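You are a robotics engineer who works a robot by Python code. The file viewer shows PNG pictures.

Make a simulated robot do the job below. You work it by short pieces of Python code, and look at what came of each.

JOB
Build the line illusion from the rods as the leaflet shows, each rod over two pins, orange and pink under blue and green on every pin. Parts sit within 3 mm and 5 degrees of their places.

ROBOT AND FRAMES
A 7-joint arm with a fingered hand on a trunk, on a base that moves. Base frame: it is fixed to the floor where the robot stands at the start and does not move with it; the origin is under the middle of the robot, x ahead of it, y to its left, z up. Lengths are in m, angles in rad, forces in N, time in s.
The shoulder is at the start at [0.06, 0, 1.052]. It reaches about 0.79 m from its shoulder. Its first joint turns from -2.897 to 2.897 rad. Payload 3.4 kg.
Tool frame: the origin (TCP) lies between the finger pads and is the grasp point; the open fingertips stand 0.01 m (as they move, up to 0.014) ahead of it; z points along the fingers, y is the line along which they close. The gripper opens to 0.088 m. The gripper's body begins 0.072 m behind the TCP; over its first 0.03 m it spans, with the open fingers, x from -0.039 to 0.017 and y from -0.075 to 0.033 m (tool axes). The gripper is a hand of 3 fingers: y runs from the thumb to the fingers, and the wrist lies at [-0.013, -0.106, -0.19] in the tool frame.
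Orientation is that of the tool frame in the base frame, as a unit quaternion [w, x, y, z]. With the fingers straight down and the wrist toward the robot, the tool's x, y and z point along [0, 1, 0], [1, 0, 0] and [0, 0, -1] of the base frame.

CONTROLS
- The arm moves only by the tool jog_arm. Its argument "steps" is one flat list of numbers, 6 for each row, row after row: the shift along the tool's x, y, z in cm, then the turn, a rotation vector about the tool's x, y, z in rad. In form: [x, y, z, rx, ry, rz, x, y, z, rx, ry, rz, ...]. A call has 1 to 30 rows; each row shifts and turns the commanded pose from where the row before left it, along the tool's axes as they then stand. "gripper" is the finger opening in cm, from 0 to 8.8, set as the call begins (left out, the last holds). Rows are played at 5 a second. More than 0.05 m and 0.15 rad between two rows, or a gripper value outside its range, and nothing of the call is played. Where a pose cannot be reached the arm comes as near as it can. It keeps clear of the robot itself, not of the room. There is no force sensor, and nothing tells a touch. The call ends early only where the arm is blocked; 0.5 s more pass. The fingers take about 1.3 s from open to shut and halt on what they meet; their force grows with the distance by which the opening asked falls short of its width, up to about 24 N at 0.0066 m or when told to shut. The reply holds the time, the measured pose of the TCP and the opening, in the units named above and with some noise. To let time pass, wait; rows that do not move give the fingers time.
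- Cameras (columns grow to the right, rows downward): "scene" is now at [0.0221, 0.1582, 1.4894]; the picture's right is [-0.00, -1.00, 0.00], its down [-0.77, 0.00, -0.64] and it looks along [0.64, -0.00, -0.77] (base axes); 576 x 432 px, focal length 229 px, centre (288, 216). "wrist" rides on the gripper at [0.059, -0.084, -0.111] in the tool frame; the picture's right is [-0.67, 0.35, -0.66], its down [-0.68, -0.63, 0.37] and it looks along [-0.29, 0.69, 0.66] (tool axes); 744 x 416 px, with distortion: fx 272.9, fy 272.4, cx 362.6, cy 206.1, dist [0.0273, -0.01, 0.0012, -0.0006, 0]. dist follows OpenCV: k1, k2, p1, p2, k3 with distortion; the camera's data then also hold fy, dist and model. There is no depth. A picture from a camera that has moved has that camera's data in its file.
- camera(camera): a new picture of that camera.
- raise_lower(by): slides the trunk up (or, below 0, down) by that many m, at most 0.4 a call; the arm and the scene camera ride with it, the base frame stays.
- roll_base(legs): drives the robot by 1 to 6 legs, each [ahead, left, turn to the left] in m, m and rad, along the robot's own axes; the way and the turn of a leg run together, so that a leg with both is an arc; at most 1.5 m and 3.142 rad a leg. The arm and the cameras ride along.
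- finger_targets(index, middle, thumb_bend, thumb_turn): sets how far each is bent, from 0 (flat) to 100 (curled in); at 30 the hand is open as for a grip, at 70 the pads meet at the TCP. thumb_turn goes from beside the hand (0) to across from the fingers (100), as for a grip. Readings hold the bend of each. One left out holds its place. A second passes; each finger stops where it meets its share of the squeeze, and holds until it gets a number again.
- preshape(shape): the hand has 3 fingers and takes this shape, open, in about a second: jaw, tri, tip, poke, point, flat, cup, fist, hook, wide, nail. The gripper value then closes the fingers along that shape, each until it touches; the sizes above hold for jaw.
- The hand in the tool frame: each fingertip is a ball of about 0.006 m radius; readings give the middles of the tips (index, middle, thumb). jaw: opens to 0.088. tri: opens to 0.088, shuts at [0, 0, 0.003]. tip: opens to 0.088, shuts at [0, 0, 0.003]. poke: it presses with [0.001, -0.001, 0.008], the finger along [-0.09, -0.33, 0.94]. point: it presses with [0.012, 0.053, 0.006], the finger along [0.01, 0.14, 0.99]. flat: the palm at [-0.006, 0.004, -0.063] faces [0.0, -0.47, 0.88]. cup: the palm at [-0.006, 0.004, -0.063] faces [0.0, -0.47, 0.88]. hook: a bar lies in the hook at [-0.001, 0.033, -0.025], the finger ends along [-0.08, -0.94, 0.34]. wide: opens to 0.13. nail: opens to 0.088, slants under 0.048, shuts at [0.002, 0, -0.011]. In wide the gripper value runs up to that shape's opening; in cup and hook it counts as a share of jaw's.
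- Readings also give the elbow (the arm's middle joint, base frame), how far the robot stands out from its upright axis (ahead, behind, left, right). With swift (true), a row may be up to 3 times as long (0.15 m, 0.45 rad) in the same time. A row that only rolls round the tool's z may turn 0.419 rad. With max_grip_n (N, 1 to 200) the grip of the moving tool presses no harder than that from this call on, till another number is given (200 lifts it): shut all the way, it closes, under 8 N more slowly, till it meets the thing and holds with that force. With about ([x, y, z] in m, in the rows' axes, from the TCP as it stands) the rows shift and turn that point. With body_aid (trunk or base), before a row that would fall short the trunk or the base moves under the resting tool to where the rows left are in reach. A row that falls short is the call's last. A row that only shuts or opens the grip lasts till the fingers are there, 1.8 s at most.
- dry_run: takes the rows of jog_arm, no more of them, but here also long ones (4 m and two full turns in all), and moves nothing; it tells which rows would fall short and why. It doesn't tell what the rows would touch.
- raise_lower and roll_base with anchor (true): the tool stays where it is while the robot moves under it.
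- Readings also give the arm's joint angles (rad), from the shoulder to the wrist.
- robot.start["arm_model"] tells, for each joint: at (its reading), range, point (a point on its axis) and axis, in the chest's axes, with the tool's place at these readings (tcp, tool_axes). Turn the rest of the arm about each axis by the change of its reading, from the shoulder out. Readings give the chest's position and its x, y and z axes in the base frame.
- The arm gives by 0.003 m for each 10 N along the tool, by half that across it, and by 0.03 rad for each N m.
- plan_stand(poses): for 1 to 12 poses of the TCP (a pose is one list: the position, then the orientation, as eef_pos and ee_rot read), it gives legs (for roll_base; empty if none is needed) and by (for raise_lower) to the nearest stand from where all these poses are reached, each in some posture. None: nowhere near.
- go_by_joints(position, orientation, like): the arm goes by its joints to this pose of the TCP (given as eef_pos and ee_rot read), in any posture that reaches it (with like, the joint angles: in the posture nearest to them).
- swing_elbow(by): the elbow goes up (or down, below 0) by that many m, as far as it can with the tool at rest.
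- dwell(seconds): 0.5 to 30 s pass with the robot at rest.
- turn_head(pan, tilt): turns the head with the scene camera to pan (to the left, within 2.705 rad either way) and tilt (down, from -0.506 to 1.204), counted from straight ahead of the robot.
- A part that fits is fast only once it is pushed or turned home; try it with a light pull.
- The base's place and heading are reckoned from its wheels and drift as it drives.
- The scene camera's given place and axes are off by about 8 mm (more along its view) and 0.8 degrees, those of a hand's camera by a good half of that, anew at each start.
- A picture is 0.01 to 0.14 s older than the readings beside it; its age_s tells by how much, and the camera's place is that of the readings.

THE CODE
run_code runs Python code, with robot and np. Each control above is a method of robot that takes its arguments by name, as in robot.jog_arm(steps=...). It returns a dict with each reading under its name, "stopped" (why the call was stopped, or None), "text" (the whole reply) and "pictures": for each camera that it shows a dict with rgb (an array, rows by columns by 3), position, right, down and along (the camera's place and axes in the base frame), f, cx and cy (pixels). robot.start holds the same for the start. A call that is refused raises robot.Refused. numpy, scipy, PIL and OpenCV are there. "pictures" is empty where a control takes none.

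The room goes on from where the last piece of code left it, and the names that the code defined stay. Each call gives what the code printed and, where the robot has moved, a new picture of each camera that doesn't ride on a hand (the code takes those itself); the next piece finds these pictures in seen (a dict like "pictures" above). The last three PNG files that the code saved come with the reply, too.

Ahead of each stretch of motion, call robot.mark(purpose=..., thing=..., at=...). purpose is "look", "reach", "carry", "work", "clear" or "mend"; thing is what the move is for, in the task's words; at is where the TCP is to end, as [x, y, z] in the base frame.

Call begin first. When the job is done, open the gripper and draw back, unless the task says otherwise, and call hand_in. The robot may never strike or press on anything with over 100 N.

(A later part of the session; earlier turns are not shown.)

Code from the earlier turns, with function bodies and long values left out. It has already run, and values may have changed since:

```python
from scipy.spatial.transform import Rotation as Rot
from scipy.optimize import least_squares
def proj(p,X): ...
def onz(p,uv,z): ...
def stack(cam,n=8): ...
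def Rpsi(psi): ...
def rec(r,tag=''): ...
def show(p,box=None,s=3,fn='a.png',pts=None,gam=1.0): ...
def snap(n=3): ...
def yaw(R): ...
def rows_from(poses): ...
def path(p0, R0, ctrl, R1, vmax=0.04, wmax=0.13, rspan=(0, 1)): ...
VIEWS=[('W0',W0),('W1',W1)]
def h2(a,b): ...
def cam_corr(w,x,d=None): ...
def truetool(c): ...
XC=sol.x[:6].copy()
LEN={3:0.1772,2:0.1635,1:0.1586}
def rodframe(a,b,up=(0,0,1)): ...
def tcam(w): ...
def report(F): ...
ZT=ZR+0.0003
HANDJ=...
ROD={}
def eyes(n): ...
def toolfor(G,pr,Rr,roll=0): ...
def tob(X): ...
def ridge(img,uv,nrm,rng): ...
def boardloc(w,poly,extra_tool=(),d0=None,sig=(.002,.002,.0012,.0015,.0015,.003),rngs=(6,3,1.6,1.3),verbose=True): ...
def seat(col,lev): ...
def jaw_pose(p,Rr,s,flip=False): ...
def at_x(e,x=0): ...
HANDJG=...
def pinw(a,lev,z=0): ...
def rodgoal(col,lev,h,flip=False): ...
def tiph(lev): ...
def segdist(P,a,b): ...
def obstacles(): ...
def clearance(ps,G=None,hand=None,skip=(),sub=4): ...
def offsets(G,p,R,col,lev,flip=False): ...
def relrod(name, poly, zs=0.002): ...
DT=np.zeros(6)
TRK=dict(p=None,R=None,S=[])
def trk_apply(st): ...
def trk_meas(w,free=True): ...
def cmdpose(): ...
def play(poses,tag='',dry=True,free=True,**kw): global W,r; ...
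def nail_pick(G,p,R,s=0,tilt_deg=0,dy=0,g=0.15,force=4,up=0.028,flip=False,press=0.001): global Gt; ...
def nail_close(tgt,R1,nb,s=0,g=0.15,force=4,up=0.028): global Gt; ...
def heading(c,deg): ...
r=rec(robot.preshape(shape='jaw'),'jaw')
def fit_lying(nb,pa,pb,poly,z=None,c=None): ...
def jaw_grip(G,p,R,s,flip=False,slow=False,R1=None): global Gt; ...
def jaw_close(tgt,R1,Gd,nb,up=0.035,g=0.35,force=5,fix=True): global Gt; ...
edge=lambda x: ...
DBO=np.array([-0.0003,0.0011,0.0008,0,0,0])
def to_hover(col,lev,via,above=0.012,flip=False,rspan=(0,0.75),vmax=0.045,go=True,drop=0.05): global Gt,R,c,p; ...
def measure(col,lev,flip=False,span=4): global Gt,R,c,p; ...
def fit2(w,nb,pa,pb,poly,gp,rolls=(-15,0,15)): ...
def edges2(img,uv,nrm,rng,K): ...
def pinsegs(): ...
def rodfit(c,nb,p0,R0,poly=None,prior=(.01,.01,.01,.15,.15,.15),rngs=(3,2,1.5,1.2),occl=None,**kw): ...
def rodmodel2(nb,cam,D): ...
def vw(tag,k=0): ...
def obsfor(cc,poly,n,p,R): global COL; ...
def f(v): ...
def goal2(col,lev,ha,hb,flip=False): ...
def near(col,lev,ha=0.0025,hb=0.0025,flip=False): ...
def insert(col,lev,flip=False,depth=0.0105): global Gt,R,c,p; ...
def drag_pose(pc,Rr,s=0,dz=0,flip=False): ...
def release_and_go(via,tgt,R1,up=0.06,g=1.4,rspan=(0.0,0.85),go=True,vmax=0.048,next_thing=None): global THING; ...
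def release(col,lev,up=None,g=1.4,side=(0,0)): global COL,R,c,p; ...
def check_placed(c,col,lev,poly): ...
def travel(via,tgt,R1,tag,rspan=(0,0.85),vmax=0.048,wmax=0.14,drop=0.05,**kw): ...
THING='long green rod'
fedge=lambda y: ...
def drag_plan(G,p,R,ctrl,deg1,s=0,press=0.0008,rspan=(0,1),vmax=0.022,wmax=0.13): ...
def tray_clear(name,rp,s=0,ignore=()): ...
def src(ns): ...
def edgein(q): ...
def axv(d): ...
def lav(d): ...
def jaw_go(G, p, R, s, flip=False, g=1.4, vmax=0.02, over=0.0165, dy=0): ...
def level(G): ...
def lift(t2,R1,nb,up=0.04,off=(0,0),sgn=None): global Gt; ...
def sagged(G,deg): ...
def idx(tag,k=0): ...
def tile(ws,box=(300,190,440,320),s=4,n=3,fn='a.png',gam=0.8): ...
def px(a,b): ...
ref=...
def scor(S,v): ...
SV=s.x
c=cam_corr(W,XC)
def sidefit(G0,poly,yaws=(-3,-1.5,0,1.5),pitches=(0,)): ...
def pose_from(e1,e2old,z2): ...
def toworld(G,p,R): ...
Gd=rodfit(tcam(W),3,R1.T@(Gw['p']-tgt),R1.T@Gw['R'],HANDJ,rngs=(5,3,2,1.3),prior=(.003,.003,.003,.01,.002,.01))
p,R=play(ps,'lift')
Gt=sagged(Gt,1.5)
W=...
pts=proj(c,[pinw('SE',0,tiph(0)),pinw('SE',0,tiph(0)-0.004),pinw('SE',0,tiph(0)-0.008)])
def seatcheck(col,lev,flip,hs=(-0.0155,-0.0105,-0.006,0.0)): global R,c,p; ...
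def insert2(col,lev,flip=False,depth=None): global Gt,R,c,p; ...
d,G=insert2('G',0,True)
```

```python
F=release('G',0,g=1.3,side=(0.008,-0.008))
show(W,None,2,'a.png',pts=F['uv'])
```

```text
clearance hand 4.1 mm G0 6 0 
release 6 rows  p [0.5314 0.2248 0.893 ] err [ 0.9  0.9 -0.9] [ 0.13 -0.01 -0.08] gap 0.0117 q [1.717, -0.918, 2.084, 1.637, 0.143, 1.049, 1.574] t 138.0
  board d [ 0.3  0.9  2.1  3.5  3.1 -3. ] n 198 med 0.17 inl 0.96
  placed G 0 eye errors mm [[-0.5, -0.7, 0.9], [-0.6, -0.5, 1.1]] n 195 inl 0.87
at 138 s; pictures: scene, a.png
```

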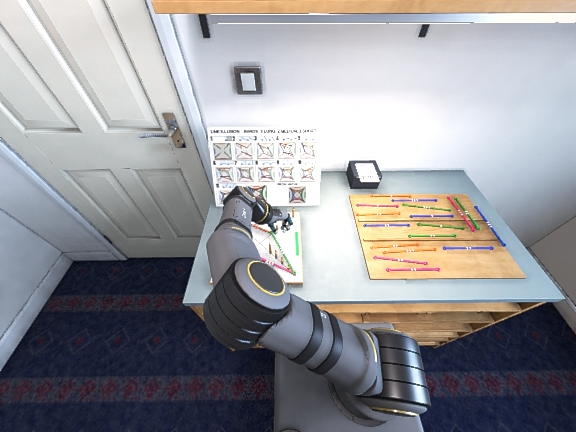

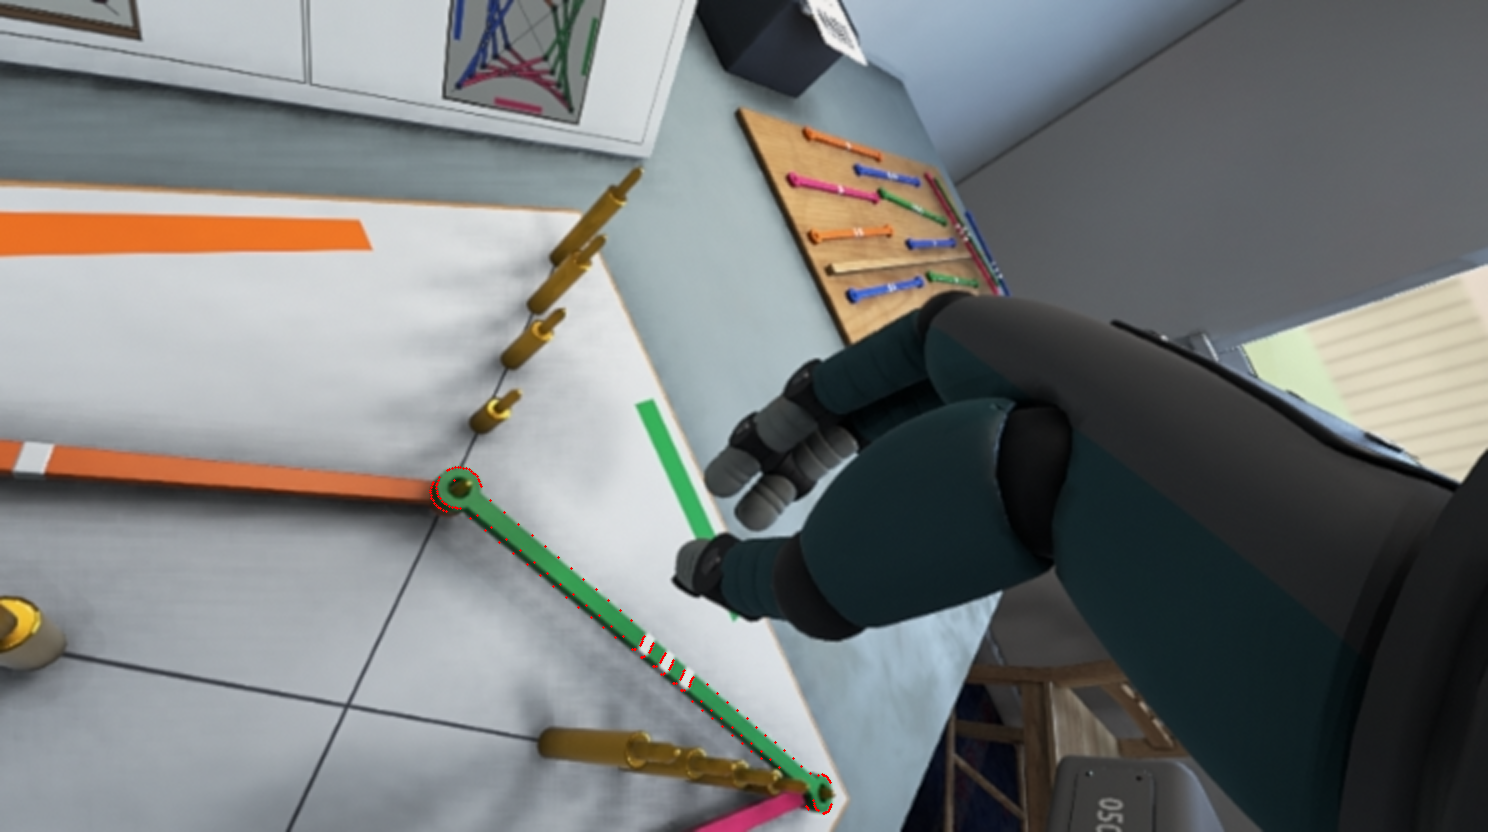

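```python
S=stack('scene',4);show(S,(430,185,530,285),10,'a.png')
Sc=scor(S,SV)
for n in('B3b','G2b','P3b','B3a','G3a','B1','G1','G2a','B2b'): print(n,eyes(n).round(4).tolist(),((proj(Sc,eyes(n))+.5-[430,185])*10).round(0).tolist())
```

```text
B3b [[0.7841, -0.5388, 0.8109], [0.6084, -0.5618, 0.8109]] [[464.0, 216.0], [747.0, 587.0]]
G2b [[0.8306, -0.4752, 0.8109], [0.6692, -0.5011, 0.8109]] [[256.0, 124.0], [490.0, 437.0]]
P3b [[0.8325, -0.447, 0.8109], [0.6586, -0.4806, 0.8109]] [[183.0, 117.0], [444.0, 456.0]]
B3a [[0.7893, -0.2137, 0.8109], [0.8102, -0.3897, 0.8109]] [[-369.0, 155.0], [58.0, 146.0]]
G3a [[0.7684, -0.2515, 0.8109], [0.7575, -0.4284, 0.8109]] [[-264.0, 198.0], [200.0, 247.0]]
B1 [[0.7094, -0.2683, 0.8109], [0.7264, -0.426, 0.8109]] [[-185.0, 311.0], [223.0, 306.0]]
G1 [[0.6721, -0.2856, 0.8109], [0.6684, -0.4442, 0.8109]] [[-113.0, 390.0], [330.0, 428.0]]
G2a [[0.6127, -0.2399, 0.8109], [0.6307, -0.4024, 0.8109]] [[-200.0, 509.0], [250.0, 502.0]]
B2b [[0.571, -0.3482, 0.8109], [0.5878, -0.5108, 0.8109]] [[150.0, 630.0], [621.0, 626.0]]
at 138 s; pictures: a.png
```

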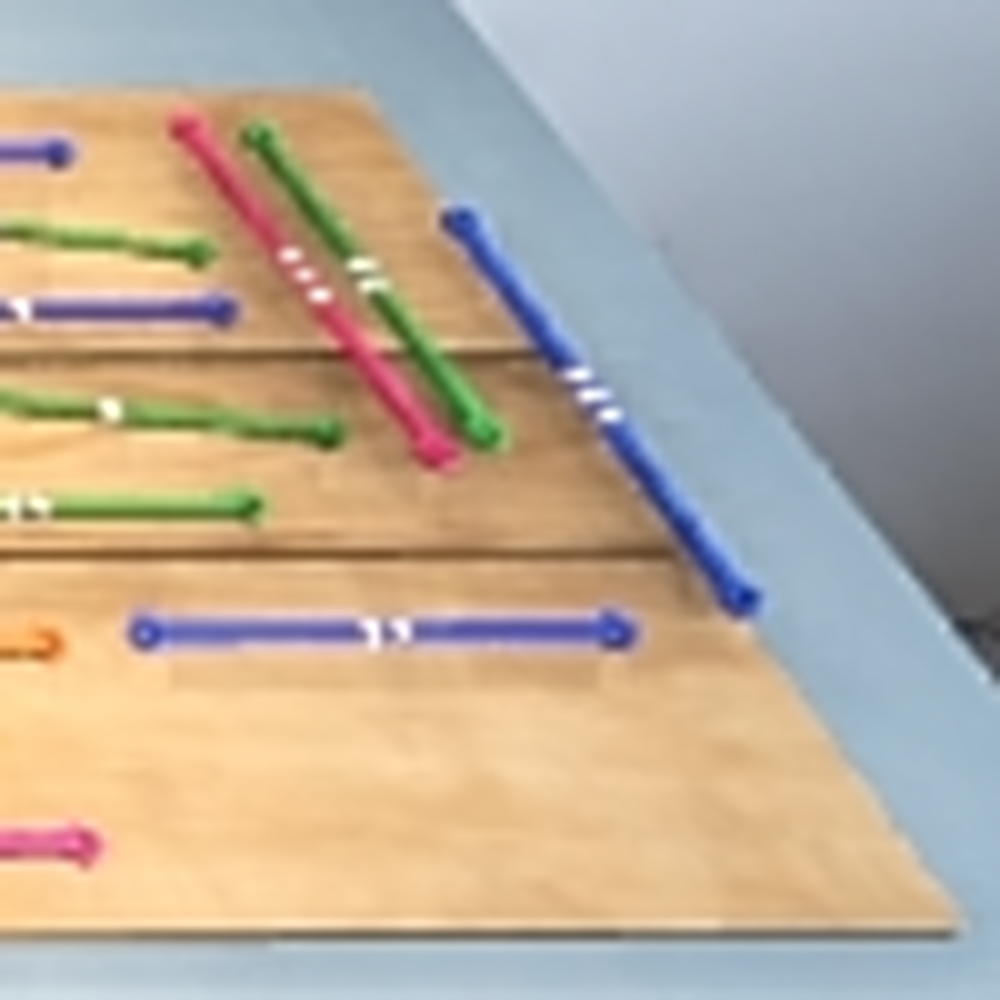

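```python
def px2(a,b): return (430+a/10-.5,185+b/10-.5)
ref2=ref+[(px2(148,632),eyes('B2b')[0]),(px2(615,630),eyes('B2b')[1]),(px2(327,432),eyes('G1')[1]),(px2(222,311),eyes('B1')[1]),(px2(58,153),eyes('B3a')[1]),(px2(249,507),eyes('G2a')[1])]
s=least_squares(lambda v:np.r_[(proj(scor(S,v),[x for _,x in ref2])-[u for u,_ in ref2]).ravel()/0.3,v/np.array([.008]*3+[.014]*3)],SV);SV=s.x;Sc=scor(S,SV);print(SV,abs(s.fun).max())
a,b=onz(Sc,[px2(458,221),px2(740,597)],ZT+0.0075);print(a,b,np.linalg.norm(a-b));ROD['B3b']=rodframe(a,b)
ribx=lambda y,k:[0.574,0.663][k]-(y-[-0.071,-0.062][k])*0.11
pc,Rr=ROD['B3b'];print(pc,ribx(pc[1],0),ribx(pc[1],1))
tgt,R1=jaw_pose(pc,Rr,-0.038);print(tgt,yaw(R1))
w=tgt+R1@np.array([-0.013,-0.106,-0.19])
for sh in(0.13,0.15,0.17,0.2):
    S_=np.array([0.155,-0.003,1.05])+sh*np.array([np.sin(0.115),-np.cos(0.115),0]);print(sh,np.linalg.norm(w-S_),np.linalg.norm(w+[0,0,0.04]-S_))
def quat(R): q=Rot.from_matrix(R).as_quat();return [float(q[3]),*map(float,q[:3])]
print(robot.plan_stand(poses=[list(map(float,tgt))+quat(R1)])['text'])
```

```text
[-0.0091 -0.0014  0.0041  0.0046 -0.0062 -0.0139] 1.4432262348345641
[ 0.7769 -0.5303  0.8184] [ 0.6008 -0.5524  0.8184] 0.17749204353257653
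[ 0.6888 -0.5414  0.8184] 0.6257387063519898 0.7157287063519899
[ 0.651  -0.5447  0.8201] -82.83484541762786
0.13 0.5513947339938237 0.5499475580584716
0.15 0.538580857946236 0.5370991570319769
0.17 0.5262152871364416 0.5246986681462459
0.2 0.5085787158553373 0.5070093432663942
legs: [[0.0, -0.3, 0.0]]
by: 0.0
at 138 s; pictures: scene
```

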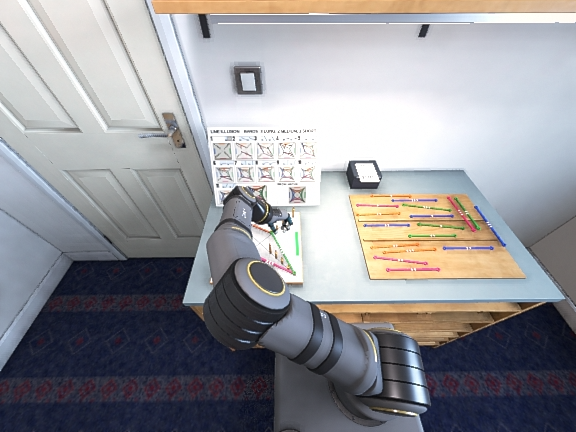

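```python
p0,R0=cmdpose();lft=np.array([-np.sin(0.115),np.cos(0.115),0])
for sh in(0.15,0.18,0.22):
    t=tgt+lft*sh
    ps=path(p0,R0,[p0+[0.02,-0.05,0.03],np.array([0.62,-0.1,0.93]),t+[0,0,0.06],t+[0,0,0.03],t],R1,vmax=0.048,rspan=(0,0.85))
    d=robot.dry_run(steps=rows_from(ps));print(sh,len(ps),d['text'][:400])
H=dict(Gd,R=np.diag([1.,-1,-1]))
for s_ in(0.033,0.035,0.037):
    H['p']=np.array([s_,0.001,0.0015]);H['eyes']=np.array([H['p']+[LEN[3]/2,0,0],H['p']-[LEN[3]/2,0,0]]);H['at_pinch']=at_x(H['eyes'])
    for sg in(0,4):
        t,Rq=toolfor(sagged(H,sg),*goal2('B',0,-0.009,-0.009,True));clearance([(t+[0,0,0.03],Rq),(t,Rq)],None)
print(t,yaw(Rq))
```

```text
0.15 19 would fall short: row 14, 15, 16, 17 (row 14: joint 1, 2 at its end (1 is at the shoulder); short by 0.033 m and 0.035 rad; another posture of the arm reaches the last pose; with body_aid the robot looks for a place from which the rows are in reach)
fingertips at the last pose, as now bent (base frame): [[0.64, -0.408, 0.816], [0.626, -0.409, 0.816], [0.632, -0.383, 0.816]]
0.18 18 would fall short: row 14, 15, 16 (row 14: joint 1, 2 at its end (1 is at the shoulder); short by 0.039 m and 0.017 rad; another posture of the arm reaches the last pose; with body_aid the robot looks for a place from which the rows are in reach)
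fingertips at the last pose, as now bent (base frame): [[0.637, -0.378, 0.816], [0.623, -0.379, 0.816], [0.629, -0.353, 0.816]]
0.22 17 would fall short: row 14, 15 (row 14: joint 1, 2 at its end (1 is at the shoulder); short by 0.029 m and 0.0 rad; another posture of the arm reaches the last pose; with body_aid the robot looks for a place from which the rows are in reach)
fingertips at the last pose, as now bent (base frame): [[0.633, -0.339, 0.816], [0.619, -0.339, 0.816], [0.624, -0.313, 0.816]]
  clearance hand 3.5 mm NW4 2 0 
  clearance hand 4.5 mm NW4 2 0 
  clearance hand 4.5 mm NW4 2 0 
  clearance hand 5.7 mm NW4 2 0 
  clearance hand 5.7 mm NW4 2 0 
  clearance hand 7.0 mm NW4 2 0 
[0.5223 0.3585 0.8336] -57.59567744471864
at 138 s; pictures: scene
```

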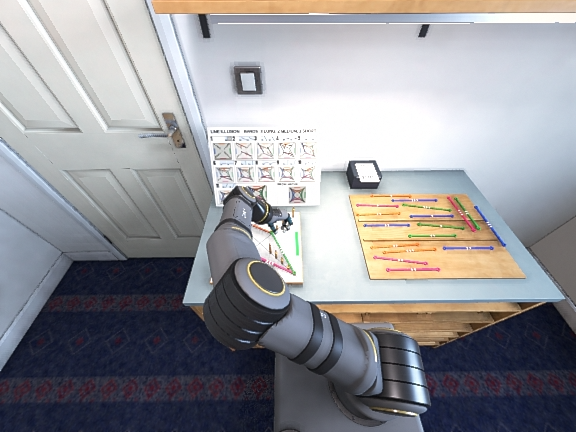

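```python
am=robot.start['arm_model'];print(type(am));print(am)
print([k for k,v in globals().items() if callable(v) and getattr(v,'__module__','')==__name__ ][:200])
```

```text
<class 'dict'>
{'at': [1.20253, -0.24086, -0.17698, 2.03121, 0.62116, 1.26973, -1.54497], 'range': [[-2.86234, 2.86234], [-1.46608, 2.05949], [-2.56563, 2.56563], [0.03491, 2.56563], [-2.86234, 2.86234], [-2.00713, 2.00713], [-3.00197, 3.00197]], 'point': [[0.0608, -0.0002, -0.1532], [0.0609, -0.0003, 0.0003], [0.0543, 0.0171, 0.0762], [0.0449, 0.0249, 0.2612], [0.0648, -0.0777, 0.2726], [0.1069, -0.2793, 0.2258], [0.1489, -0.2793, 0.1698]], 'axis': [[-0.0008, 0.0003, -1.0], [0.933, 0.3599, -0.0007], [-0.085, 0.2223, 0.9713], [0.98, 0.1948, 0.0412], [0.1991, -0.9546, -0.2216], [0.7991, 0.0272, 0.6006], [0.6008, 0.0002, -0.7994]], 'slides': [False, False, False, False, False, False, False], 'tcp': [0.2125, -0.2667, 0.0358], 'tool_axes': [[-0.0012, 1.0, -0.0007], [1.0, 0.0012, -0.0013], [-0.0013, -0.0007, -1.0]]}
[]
at 138 s; pictures: none, as the robot has not moved
```

```python
AMd={k:np.array(v) for k,v in am.items()}
def fkc(q):
    Rq=np.eye(3);t=np.zeros(3)
    pts=[]
    for i in range(7):
        Q=Rot.from_rotvec(AMd['axis'][i]/np.linalg.norm(AMd['axis'][i])*(q[i]-AMd['at'][i])).as_matrix();a=AMd['point'][i]
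        pts.append(Rq@a+t)
        t=Rq@(a-Q@a)+t;Rq=Rq@Q
    return Rq@AMd['tcp']+t,Rq@AMd['tool_axes'].T,np.array(pts)
CH=np.array(r['chest position']);CR=np.array(r['chest axes']).T
def fkw(q,ch=None):
    a,b,pts=fkc(q);ch=CH if ch is None else ch;return CR@a+ch,CR@b,pts@CR.T+ch
a,b,pts=fkw(r['joint angles']);print(a,r['eef_pos'],yaw(b),pts.round(3))
for sh in(0.15,0.18):
  for via in([(0.45,0.1,0.93),(0.40,-0.1,0.93)],[(0.42,0.1,0.93),(0.33,-0.1,0.93)],[(0.40,0.1,0.93),(0.30,-0.05,0.93),(0.4,-0.25,0.93)]):
    t=tgt+lft*sh
    ps=path(p0,R0,[np.array(v) for v in via]+[t+[0,0,0.06],t+[0,0,0.03],t],R1,vmax=0.048,rspan=(0,0.85))
    d=robot.dry_run(steps=rows_from(ps));print(sh,len(ps),min(q[0] for q,_ in ps).round(3),d['text'][:140])
```

```text
[0.5322 0.2236 0.8928] [0.5295, 0.2245, 0.8936] -56.77602308289342 [[ 0.157 -0.002  0.898]
 [ 0.157 -0.002  1.052]
 [ 0.159  0.06   1.099]
 [ 0.194  0.214  1.196]
 [ 0.284  0.263  1.174]
 [ 0.469  0.309  1.083]
 [ 0.491  0.273  1.027]]
0.15 19 0.475 would fall short: row 14, 15, 16, 17, 18 (row 14: joint 1, 2 at its end (1 is at the shoulder); short by 0.014 m and 0.017 rad; another post
0.15 20 0.444 every row is in reach
fingertips at the last pose, as now bent (base frame): [[0.641, -0.408, 0.816], [0.627, -0.409, 0.816], [0.633, -0.383
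0.15 22 0.4 would fall short: row 8, 9, 10 (row 8: joint 4 at its end (1 is at the shoulder); short by 0.016 m and 0.017 rad; another posture of the arm
0.18 19 0.475 would fall short: row 15, 16, 17, 18 (row 15: joint 1, 2 at its end (1 is at the shoulder); short by 0.029 m and 0.0 rad; another posture of
0.18 19 0.444 every row is in reach
fingertips at the last pose, as now bent (base frame): [[0.637, -0.378, 0.816], [0.623, -0.379, 0.816], [0.629, -0.353
0.18 21 0.399 would fall short: row 8, 9 (row 8: joint 4 at its end (1 is at the shoulder); short by 0.023 m and 0.017 rad; another posture of the arm rea
at 138 s; pictures: scene
```

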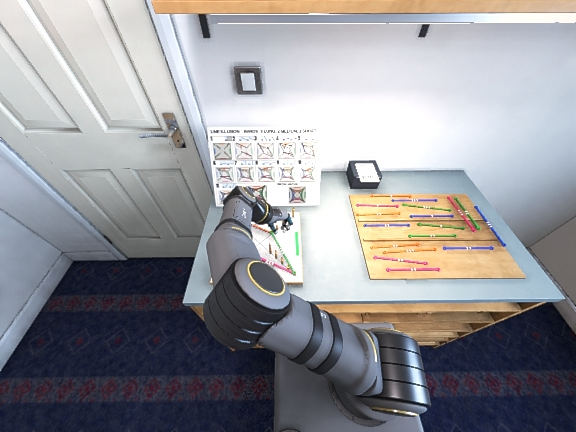

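```python
def ik(pt,Rt,q0,ch=None,w=0.01):
    lo,hi=AMd['range'].T
    def f(q):
        a,b,_=fkw(q,ch);return np.r_[(a-pt)*10,Rot.from_matrix(b@Rt.T).as_rotvec()*2,(q-q0)*w]
    s=least_squares(f,np.clip(q0,lo+1e-3,hi-1e-3),bounds=(lo,hi));return s.x,np.linalg.norm(s.fun[:6])
rng=np.random.default_rng(0)
def family(pt,Rt,n=30):
    out=[]
    for i in range(n):
        q,e=ik(pt,Rt,rng.uniform(*AMd['range'].T),w=0.001)
        if e<0.01: out.append(np.r_[fkw(q)[2][3],q])
    out=np.array(out);print(out[np.argsort(-out[:,2])].round(2)[:14])
family(tgt+lft*0.16,R1);print();family(np.array([0.5223,0.3585,0.8336]),Rpsi(np.radians(-57.6)))
```

```text
[[ 0.36 -0.14  1.14  0.72  1.09  0.09  1.03  2.28 -0.76 -1.71]
 [ 0.35 -0.15  1.14  0.81  1.1   0.25  1.03  2.11 -0.82 -1.66]
 [ 0.34 -0.18  1.13  0.97  1.17  0.57  1.03 -1.34  0.94  1.55]
 [ 0.39 -0.09  1.13 -2.76 -1.17  2.57  1.03 -0.03  0.65  1.05]
 [ 0.39 -0.09  1.13 -2.76 -1.17  2.57  1.03 -0.03  0.65  1.05]
 [ 0.39 -0.09  1.13 -2.76 -1.17  2.57  1.03 -0.03  0.65  1.05]
 [ 0.4  -0.08  1.13  0.37  1.17 -0.58  1.03 -0.02  0.65  1.05]
 [ 0.4  -0.08  1.12 -2.79 -1.18  2.51  1.03  0.05  0.65  1.02]
 [ 0.4  -0.07  1.11  0.29  1.24 -0.79  1.03 -2.86 -0.66 -2.24]
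 [ 0.4  -0.07  1.11  0.29  1.24 -0.79  1.03 -2.86 -0.66 -2.24]
 [ 0.4  -0.07  1.11  0.29  1.24 -0.79  1.03 -2.86 -0.66 -2.24]
 [ 0.32 -0.2   1.11  1.09  1.27  0.87  1.03 -1.62  1.08  1.57]
 [ 0.41 -0.06  1.11  0.25  1.28 -0.88  1.03 -2.72 -0.67 -2.31]
 [ 0.41 -0.06  1.1   0.24  1.29 -0.9   1.03 -2.69 -0.68 -2.32]]

[[ 0.28  0.21  1.14 -0.93  1.08 -0.12  1.   -0.49  1.37  2.15]
 [ 0.28  0.21  1.14 -0.99  1.09 -0.25  1.   -0.38  1.35  2.11]
 [ 0.26  0.22  1.14 -1.08  1.12 -0.43  1.   -0.21  1.33  2.03]
 [ 0.24  0.23  1.13  1.96 -1.18  2.49  1.   -0.01  1.32  1.94]
 [ 0.23  0.24  1.12 -1.25  1.23 -0.82  1.    0.17  1.32  1.87]
 [ 0.36  0.16  1.11 -0.45  1.26  0.88  1.    1.79 -1.69 -0.75]
 [ 0.36  0.16  1.11  2.69 -1.26 -2.26  1.    1.79 -1.69 -0.75]
 [ 0.36  0.16  1.11 -0.44  1.27  0.91  1.    1.77 -1.7  -0.75]
 [ 0.23  0.25  1.11  1.85 -1.28  2.21  1.   -2.86 -1.33 -1.33]
 [ 0.37  0.15  1.09 -0.38  1.37  1.11  1.    1.57 -1.8  -0.74]
 [ 0.38  0.14  1.07 -0.34  1.46  1.29  1.   -1.75  1.88  2.4 ]
 [ 0.21  0.25  1.07  1.76 -1.46  1.85  1.   -2.47 -1.41 -1.48]
 [ 0.21  0.25  1.07  1.76 -1.47  1.85  1.    0.67  1.42  1.66]
 [ 0.21  0.25  1.07  1.76 -1.47  1.85  1.    0.67  1.42  1.66]]
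at 138 s; pictures: none, as the robot has not moved
```

```python
THING='long blue rod';COL='B'
def roll(dy,purpose,at):
    global r,W,CH,CR
    robot.mark(purpose=purpose,thing=THING,at=list(map(float,at)))
    r=rec(robot.roll_base(legs=[[0,dy,0]]),'roll');print(r['stopped'],r['robot x, y, heading'],r['eef_pos'],r['finger_gap'],r['clock'])
    CH=np.array(r['chest position']);CR=np.array(r['chest axes']).T
    W=snap();VIEWS.append(('roll',W));TRK['p']=None;trk_meas(W)
roll(-0.16,'reach',tgt)
show(W,None,2,'a.png')
```

```text
None [0.1103, -0.1674, 0.117] [0.5484, 0.0662, 0.8935] 0.0117 139.7
at 140 s; pictures: scene, a.png
```

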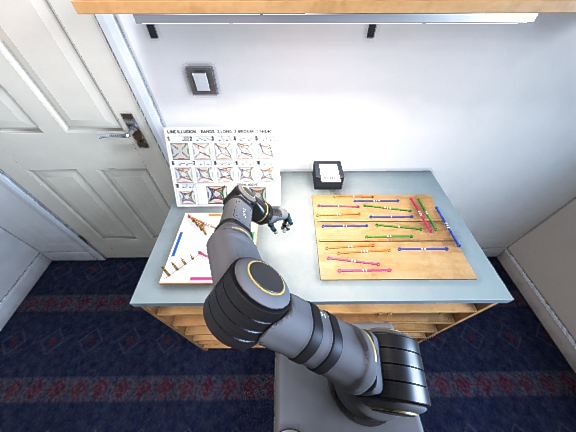

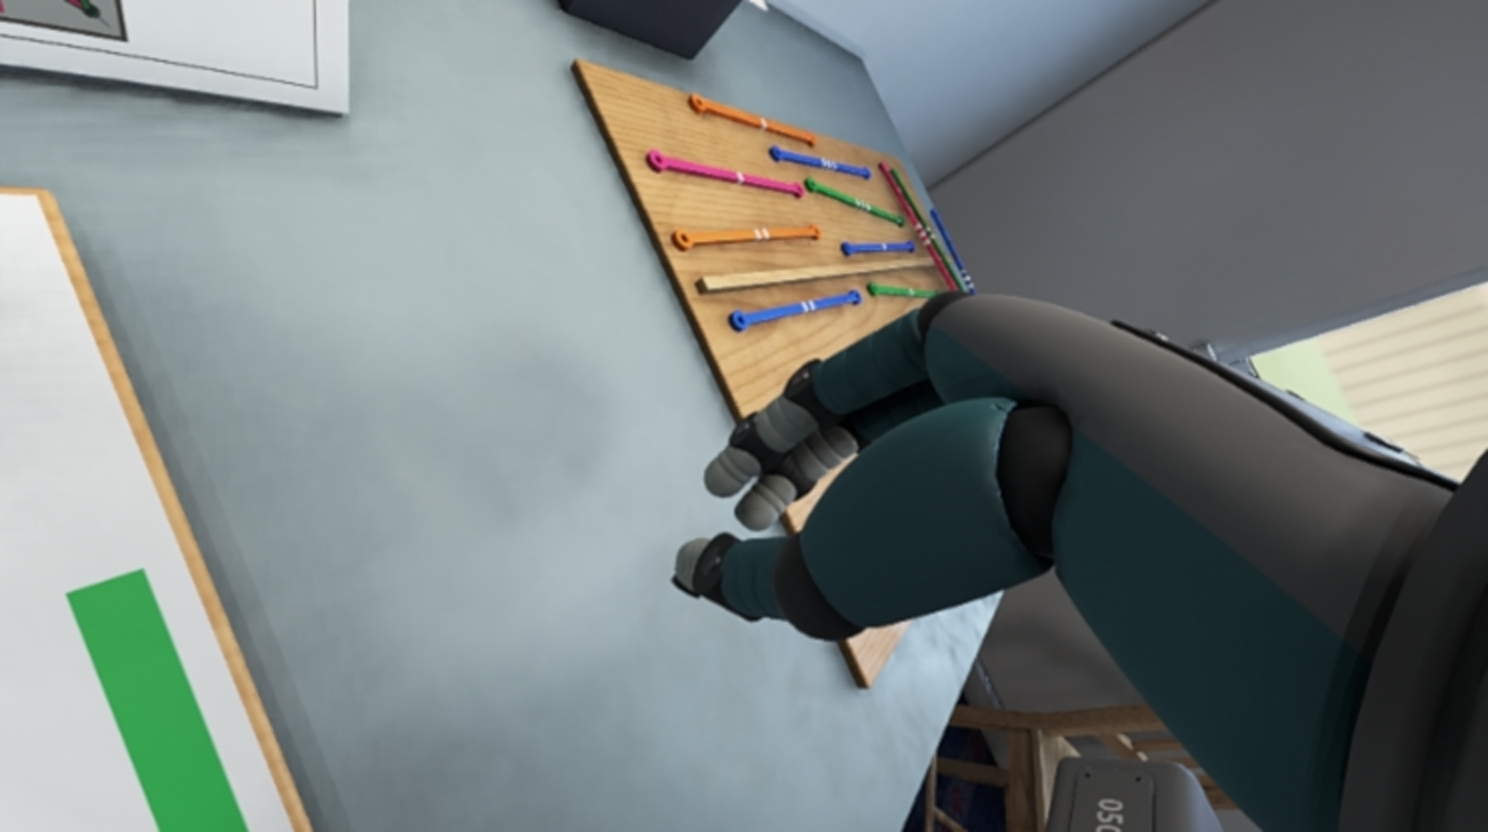

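```python
def trayloc(names,poly,upd=True):
    global DT,COL
    c=cam_corr(W,XC,DT);A=[];B=[];old=COL
    for n in names:
        COL=n[0];best=None;p0,R0=ROD[n]
        for dy in(0,-0.003,0.003):
          for dx in(0,-0.003,0.003):
            F=rodfit(c,int(n[1]),p0+R0[:,1]*dy+R0[:,0]*dx,R0,poly,prior=(.01,.01,.0005,.002,.001,.05),rngs=(4,3,2,1.3))
            if best is None or F['inl']*F['n']>best['inl']*best['n']+3: best=F
        print('  ',n,((best['eyes']-eyes(n))*1000).round(1).tolist(),best['n'],round(best['inl'],2))
        if best['inl']>0.6 and best['n']>80: A.append(eyes(n)-best['eyes'])
    COL=old
    if A and upd: DT=DT+np.r_[np.mean(np.concatenate(A),0)[:2],0,0,0,0];print('  DT',(DT*1000).round(1))
trayloc(['O2a','P1','B2a'],HANDJ)
cb=boardloc(W,HANDJ,d0=DBO)
p0,R0=cmdpose();pc,Rr=ROD['B3b'];tgt,R1=jaw_pose(pc,Rr,-0.037);hv=tgt-DT[:3]+[0,0,0.028]
sft=-lft*0.16
for via in([(0.42,0.1,0.93),(0.33,-0.1,0.93)],):
    ps=path(p0,R0,[np.array(v)+sft for v in via]+[hv+[0,0,0.05],hv+[0,0,0.025],hv],R1,vmax=0.048,rspan=(0,0.85))
    d=robot.dry_run(steps=rows_from(ps));print(len(ps),d['text'][:140])
    # and on to the placing pose as it will lie from the base's old stand
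    pl=np.array([0.5223,0.3585,0.86])+sft
    back=[(hv,R1),(np.array([0.62,-0.2,0.92])+sft,Rpsi(-1.3)),(np.array([0.58,0.1,0.92])+sft,Rpsi(-1.1)),(pl,Rpsi(np.radians(-57.6)))]
    d=robot.dry_run(steps=rows_from(ps+back[1:]));print(d['text'][:240])
```

```text
O2a [[-0.6, -2.0, -0.2], [-0.6, -2.0, -0.2]] 211 0.8
   P1 [[1.6, -5.0, -2.5], [1.6, -5.0, -2.5]] 203 0.91
   B2a [[-1.9, -2.4, -1.5], [-0.9, -2.3, -1.6]] 211 0.81
  DT [0.1 3.1 0.  0.  0.  0. ]
  board d [ 0.6  2.2  0.5  0.1 -0.1 -1. ] n 17 med 0.02 inl 1.00
20 every row is in reach
fingertips at the last pose, as now bent (base frame): [[0.656, -0.561, 0.846], [0.642, -0.562, 0.846], [0.648, -0.536
every row is in reach
fingertips at the last pose, as now bent (base frame): [[0.551, 0.191, 0.857], [0.539, 0.184, 0.857], [0.533, 0.21, 0.857]]
at 140 s; pictures: scene
```

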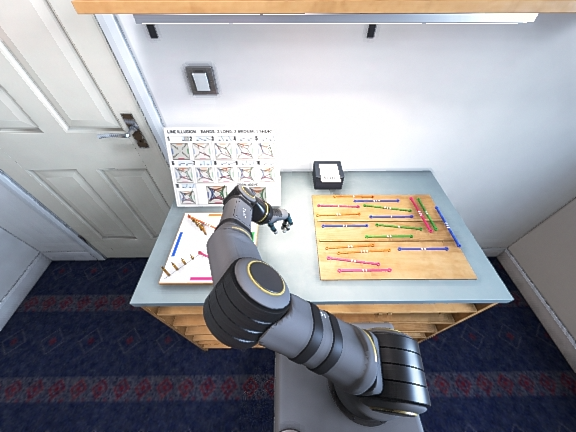

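```python
robot.mark(purpose='reach',thing=THING,at=list(map(float,tgt)))
p,R=play(ps,'B3b hover',gripper=1.4)
show(W,None,2,'a.png',pts=proj(cam_corr(W,XC,DT),eyes('B3b')))
```

```text
B3b hover 19 rows  p [ 0.6517 -0.5474  0.8495] err [-0.1  0.3  1.4] [ 0.03 -0.13  0.03] gap 0.0122 q [1.026, 1.164, 0.71, 1.007, -1.408, 1.031, 1.503] t 144.5
at 145 s; pictures: scene, a.png
```

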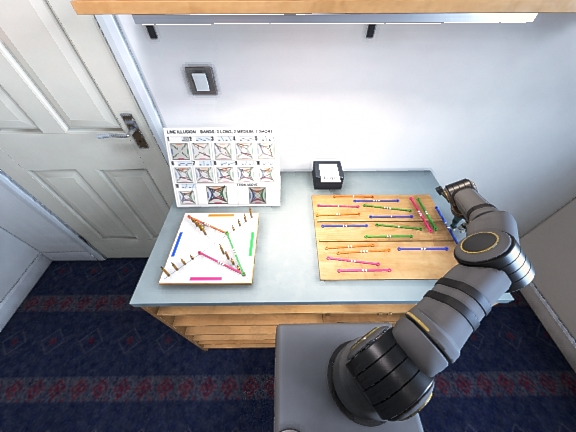

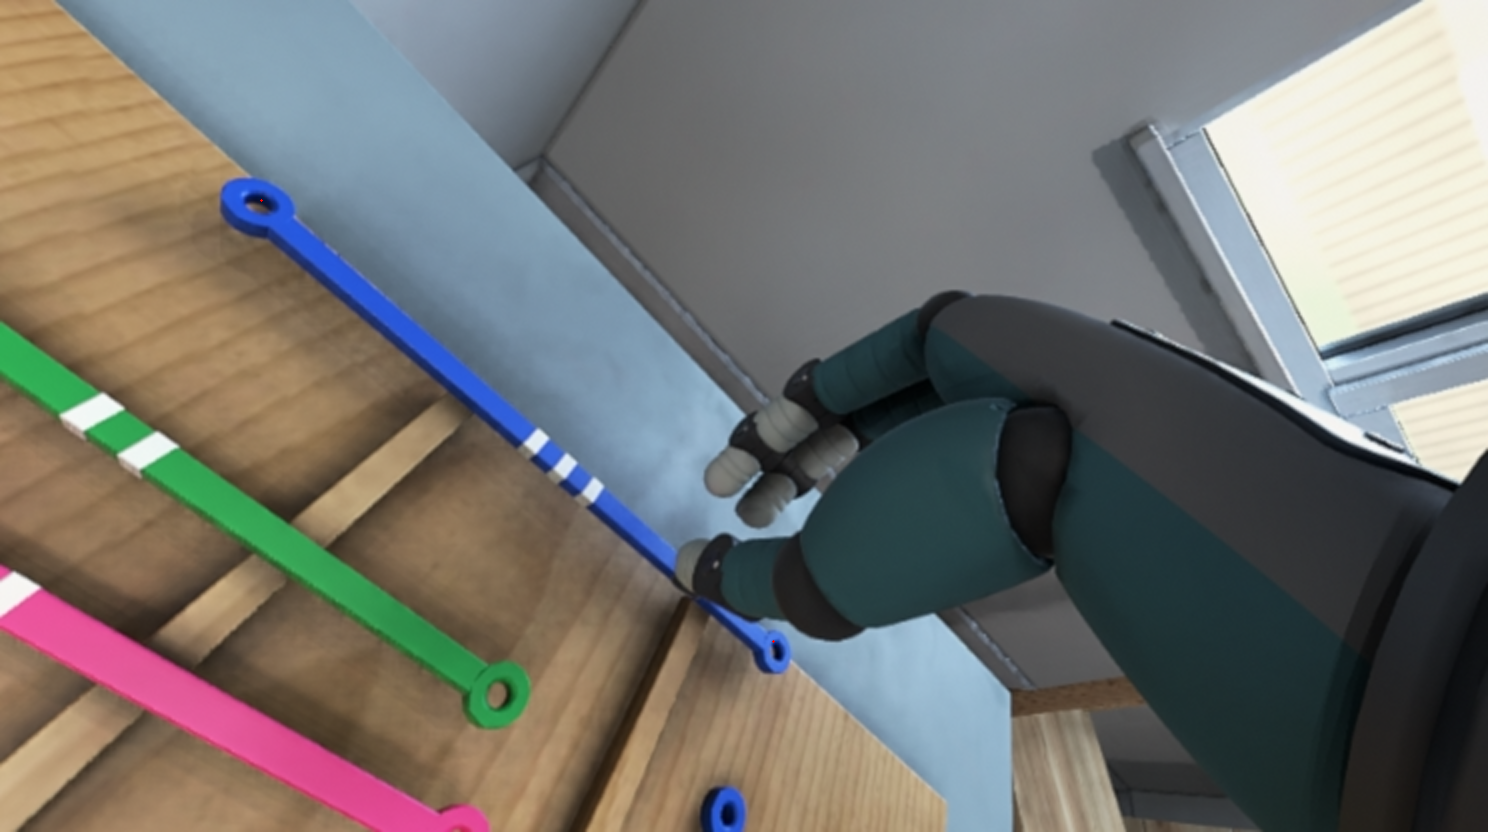

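```python
c=cam_corr(W,XC,DT);p,R=truetool(c)
G=rodfit(c,3,*ROD['B3b'],HANDJ,prior=(.01,.01,.004,.02,.01,.05),rngs=(5,3,2,1.3));report(G)
zb=G['p'][2]-0.0047
rb=onz(c,[h2(690,596),h2(588,832),h2(712,610),h2(445,394),h2(474,413)],zb);print((rb-G['p'])@G['R']*1000)
COL='G';a=onz(c,[h2(500,692)],0.822)[0];print('G2b near eye',a,(a-G['p'])@G['R']*1000)
# G2b and P3b: from their visible parts
for n,col,pe,pm,nb in(('G2b','G',h2(500,692),h2(122,428),2),('P3b','P',h2(462,828),h2(10,585),3)):
    COL=col;best=None
    for ze in(0.820,0.823,0.826):
        e=onz(c,[pe],ze)[0];m=onz(c,[pm],ze-0.0055)[0];x=(m-e)/np.linalg.norm(m-e)
        F=rodfit(c,nb,*rodframe(e+x*LEN[nb],e),HANDJ,prior=(.01,.01,.004,.02,.02,.05),rngs=(5,3,2,1.3))
        if best is None or F['inl']>best['inl']: best=F
    print(n);report(best);globals()['F_'+n]=best
COL='B'
show(W,None,2,'a.png',pts=np.r_[G['uv'],F_G2b['uv'],F_P3b['uv']])
```

```text
mid [ 687.44 -539.34  820.12] eyes [[775.4, -528.5, 820.6], [599.5, -550.2, 819.7]] yaw 7.02 pitch(+end down) 0.28 roll -0.1 med 0.14 n 200 inl 0.88
[[-54.4463   2.8387  -4.4252]
 [-55.4525  62.4247  -4.3116]
 [-63.5317   1.6107  -4.3825]
 [ 34.0808   3.9792  -4.8616]
 [ 26.0391   2.8535  -4.8238]]
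G2b near eye [ 0.6629 -0.4905  0.822 ] [-18.3505  51.4382   2.0599]
G2b
mid [ 744.39 -482.38  817.81] eyes [[825.6, -474.9, 811.6], [663.2, -489.9, 824.1]] yaw 5.29 pitch(+end down) -4.38 roll 1.8 med 0.14 n 114 inl 0.90
P3b
mid [ 741.19 -458.93  814.2 ] eyes [[828.8, -446.4, 810.9], [653.5, -471.5, 817.5]] yaw 8.16 pitch(+end down) -2.11 roll 0.1 med 0.21 n 73 inl 0.16
at 145 s; pictures: a.png
```

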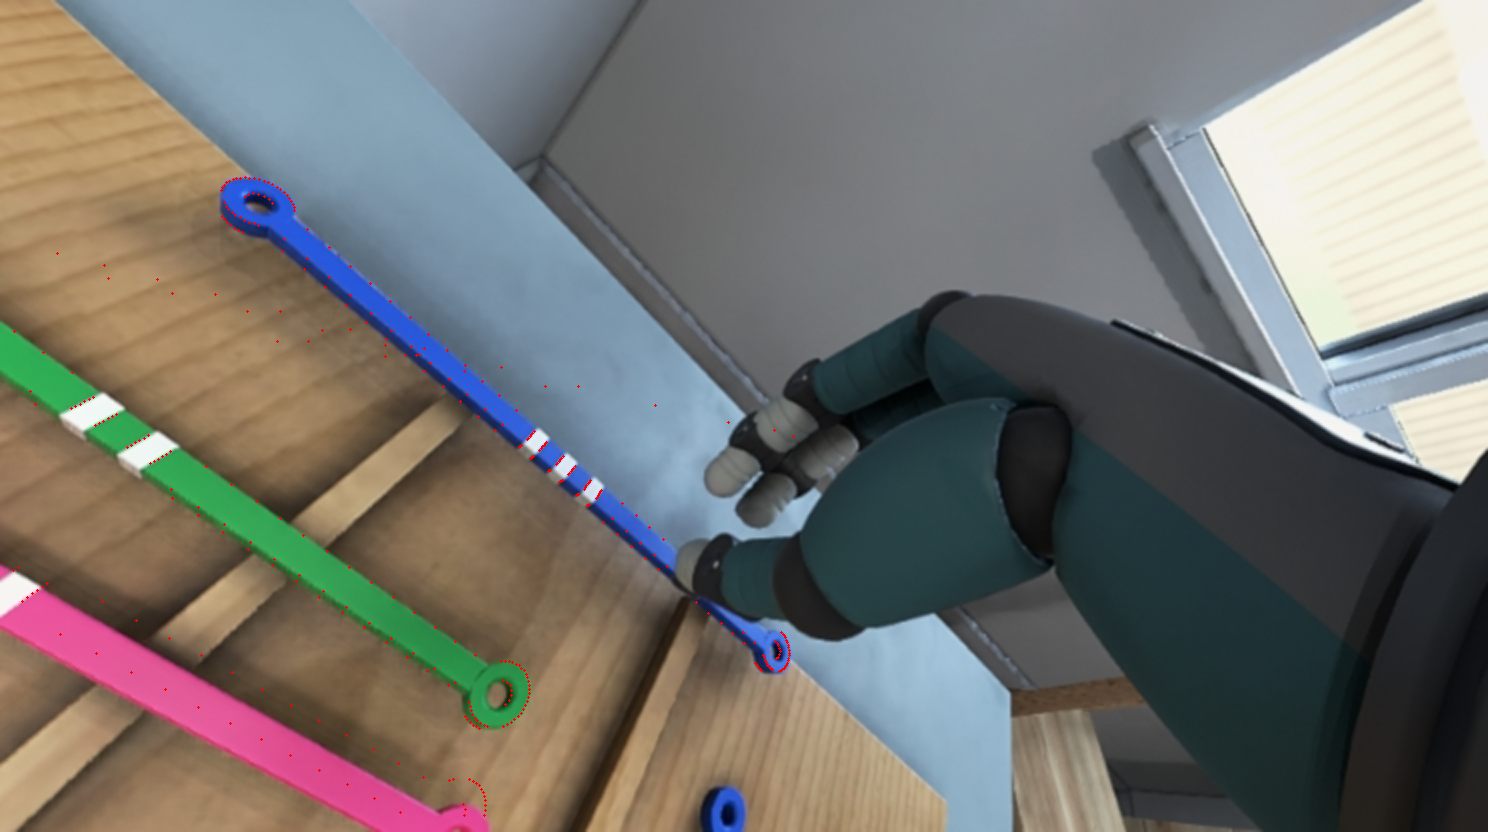

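```python
ROD['G2b']=(F_G2b['p'],F_G2b['R'])
e=onz(c,[h2(462,828)],0.8238)[0];m=onz(c,[h2(10,585)],0.8185)[0];x=(m-e)/np.linalg.norm(m-e);ROD['P3b']=rodframe(e+x*LEN[3],e);print(eyes('P3b'))
JAWPT=np.array([0,0.0012,0.0019])
def grip_down(G,p,R,s,flip=False,g=None):
    tgt,R1=jaw_pose(G['p'],G['R'],s,flip);h=p[2]-tgt[2]
    rv=Rot.from_matrix(R.T@R1).as_rotvec()
    zs=[z for z in(0.020,0.013,0.007,0.002,0) if z<h-0.003]
    ps=[(p,R)]+[(tgt+[0,0,z],R1) for z in zs]
    robot.mark(purpose='reach',thing=THING,at=list(map(float,tgt)))
    play(ps,'jaw down',**({'gripper':g} if g else {}))
    Rr=G['R']@(np.diag([-1.,-1,1]) if flip else np.eye(3))
    Gd=rodfit(tcam(W),G['nb'],R1.T@(G['p']-tgt),R1.T@Rr,HANDJ,rngs=(5,3,2,1.3),prior=(.003,.003,.003,.01,.002,.01));a=at_x(Gd['eyes']);report(Gd);print('   at pinch',(a*1000).round(1))
    return tgt,R1,Gd
H=dict(G);H['R']=rodframe(*G['eyes'])[1]
tgt,R1,Gd=grip_down(H,p,R,-0.036)
show(W,(100,60,560,416),3,'a.png',pts=Gd['uv'])
```

```text
[[ 0.828  -0.4459  0.8119]
 [ 0.653  -0.4705  0.8238]]
jaw down 5 rows  p [ 0.6507 -0.5458  0.8206] err [-0.9 -3.3 -1.2] [ 0.03  0.04 -0.12] gap 0.0122 q [1.016, 1.197, 0.674, 1.026, -1.433, 0.981, 1.56] t 146.6
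mid [36.9   1.29  2.  ] eyes [[125.5, 1.8, 2.5], [-51.7, 0.8, 1.5]] yaw 0.34 pitch(+end down) 0.32 roll 0.5 med 0.15 n 158 inl 0.97
   at pinch [0.  1.1 1.8]
at 147 s; pictures: scene, a.png
```

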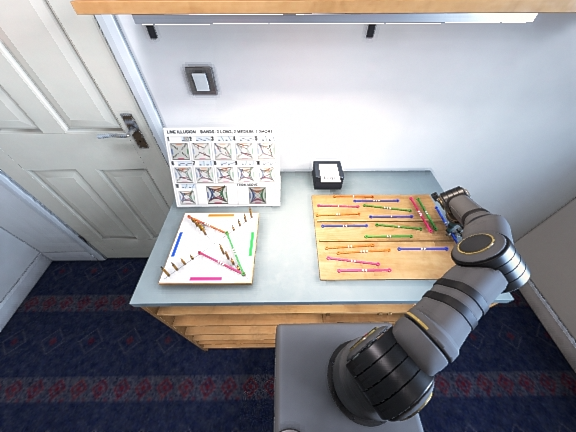

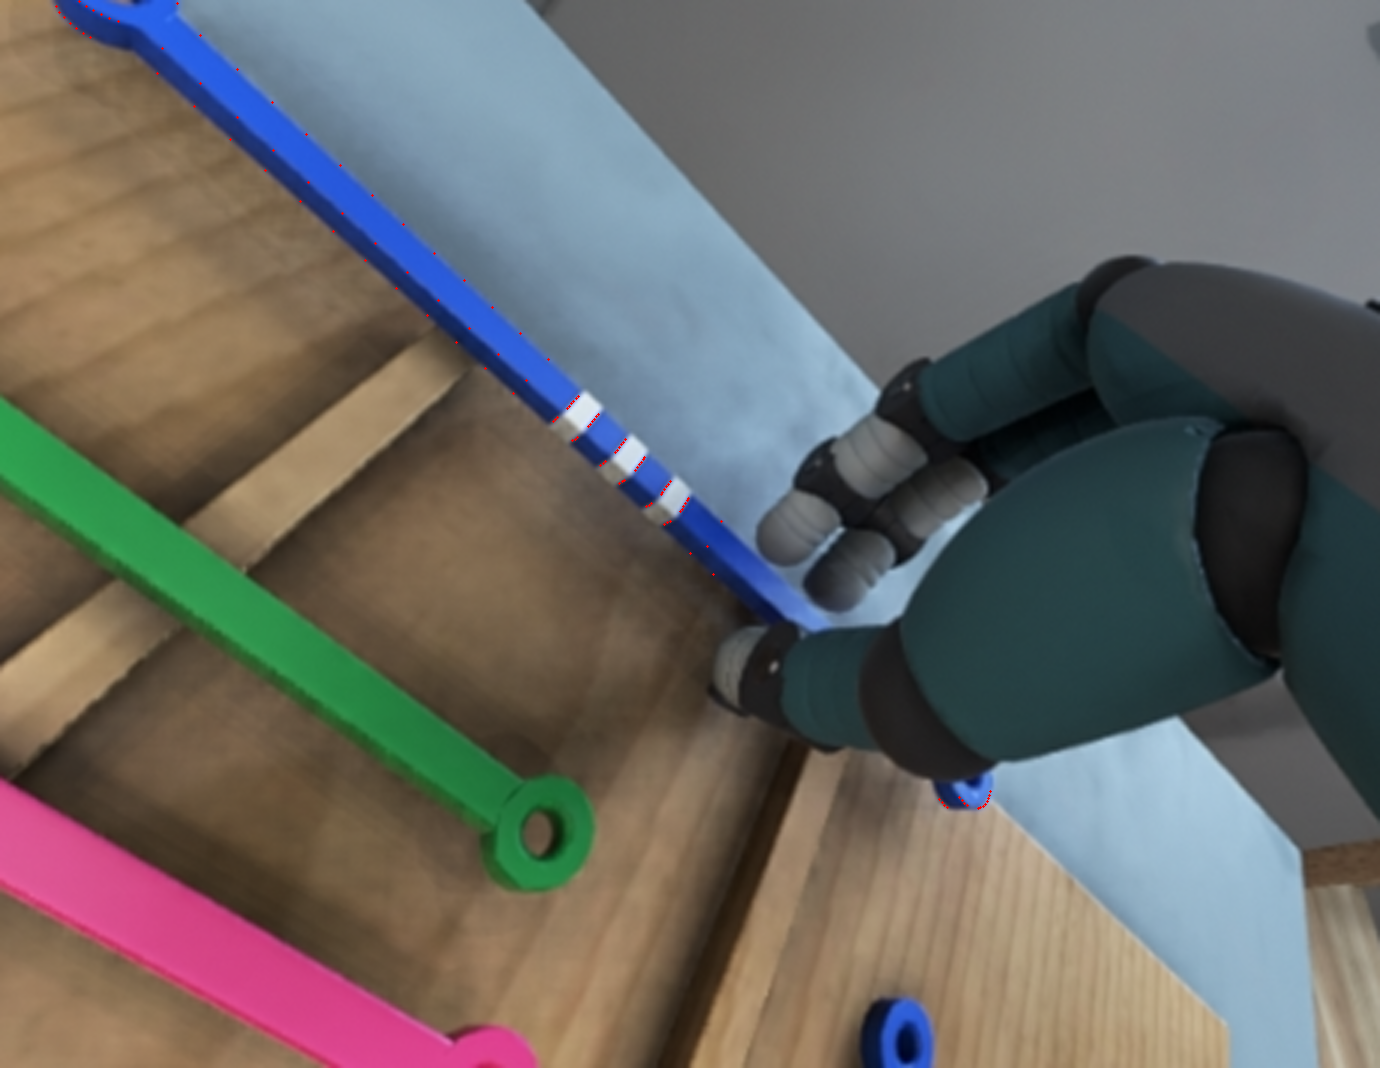

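```python
t2=jaw_close(tgt,R1,Gd,3,g=0.25,force=9)
robot.mark(purpose='carry',thing=THING,at=[0.522,0.358,0.834])
lift(t2,R1,3,up=0.052,off=(-0.008,0.012))
show(W,None,2,'a.png',pts=Gt['uv'])
```

```text
close 4 rows  p [ 0.6507 -0.5457  0.8208] err [-0.9 -3.1 -1. ] [ 0.03  0.06 -0.09] gap 0.0063 q [1.016, 1.197, 0.674, 1.026, -1.431, 0.981, 1.56] t 148.3
mid [37.22  2.62  1.86] eyes [[125.8, 3.3, 2.9], [-51.4, 1.9, 0.8]] yaw 0.45 pitch(+end down) 0.66 roll -4.4 med 0.16 n 175 inl 0.95
    at pinch [0.  2.3 1.4]
lift 4 rows  p [ 0.6405 -0.5354  0.8732] err [-3.1 -4.9 -0.6] [-0.04  0.06 -0.27] gap 0.0063 q [1.079, 1.047, 0.738, 1.161, -1.398, 1.04, 1.553] t 149.6
mid [37.27  2.46  1.82] eyes [[125.9, 3.2, 3.3], [-51.3, 1.7, 0.3]] yaw 0.47 pitch(+end down) 0.97 roll -3.4 med 0.16 n 176 inl 0.91
    at pinch [0.  2.2 1.2]
at 150 s; pictures: scene, a.png
```

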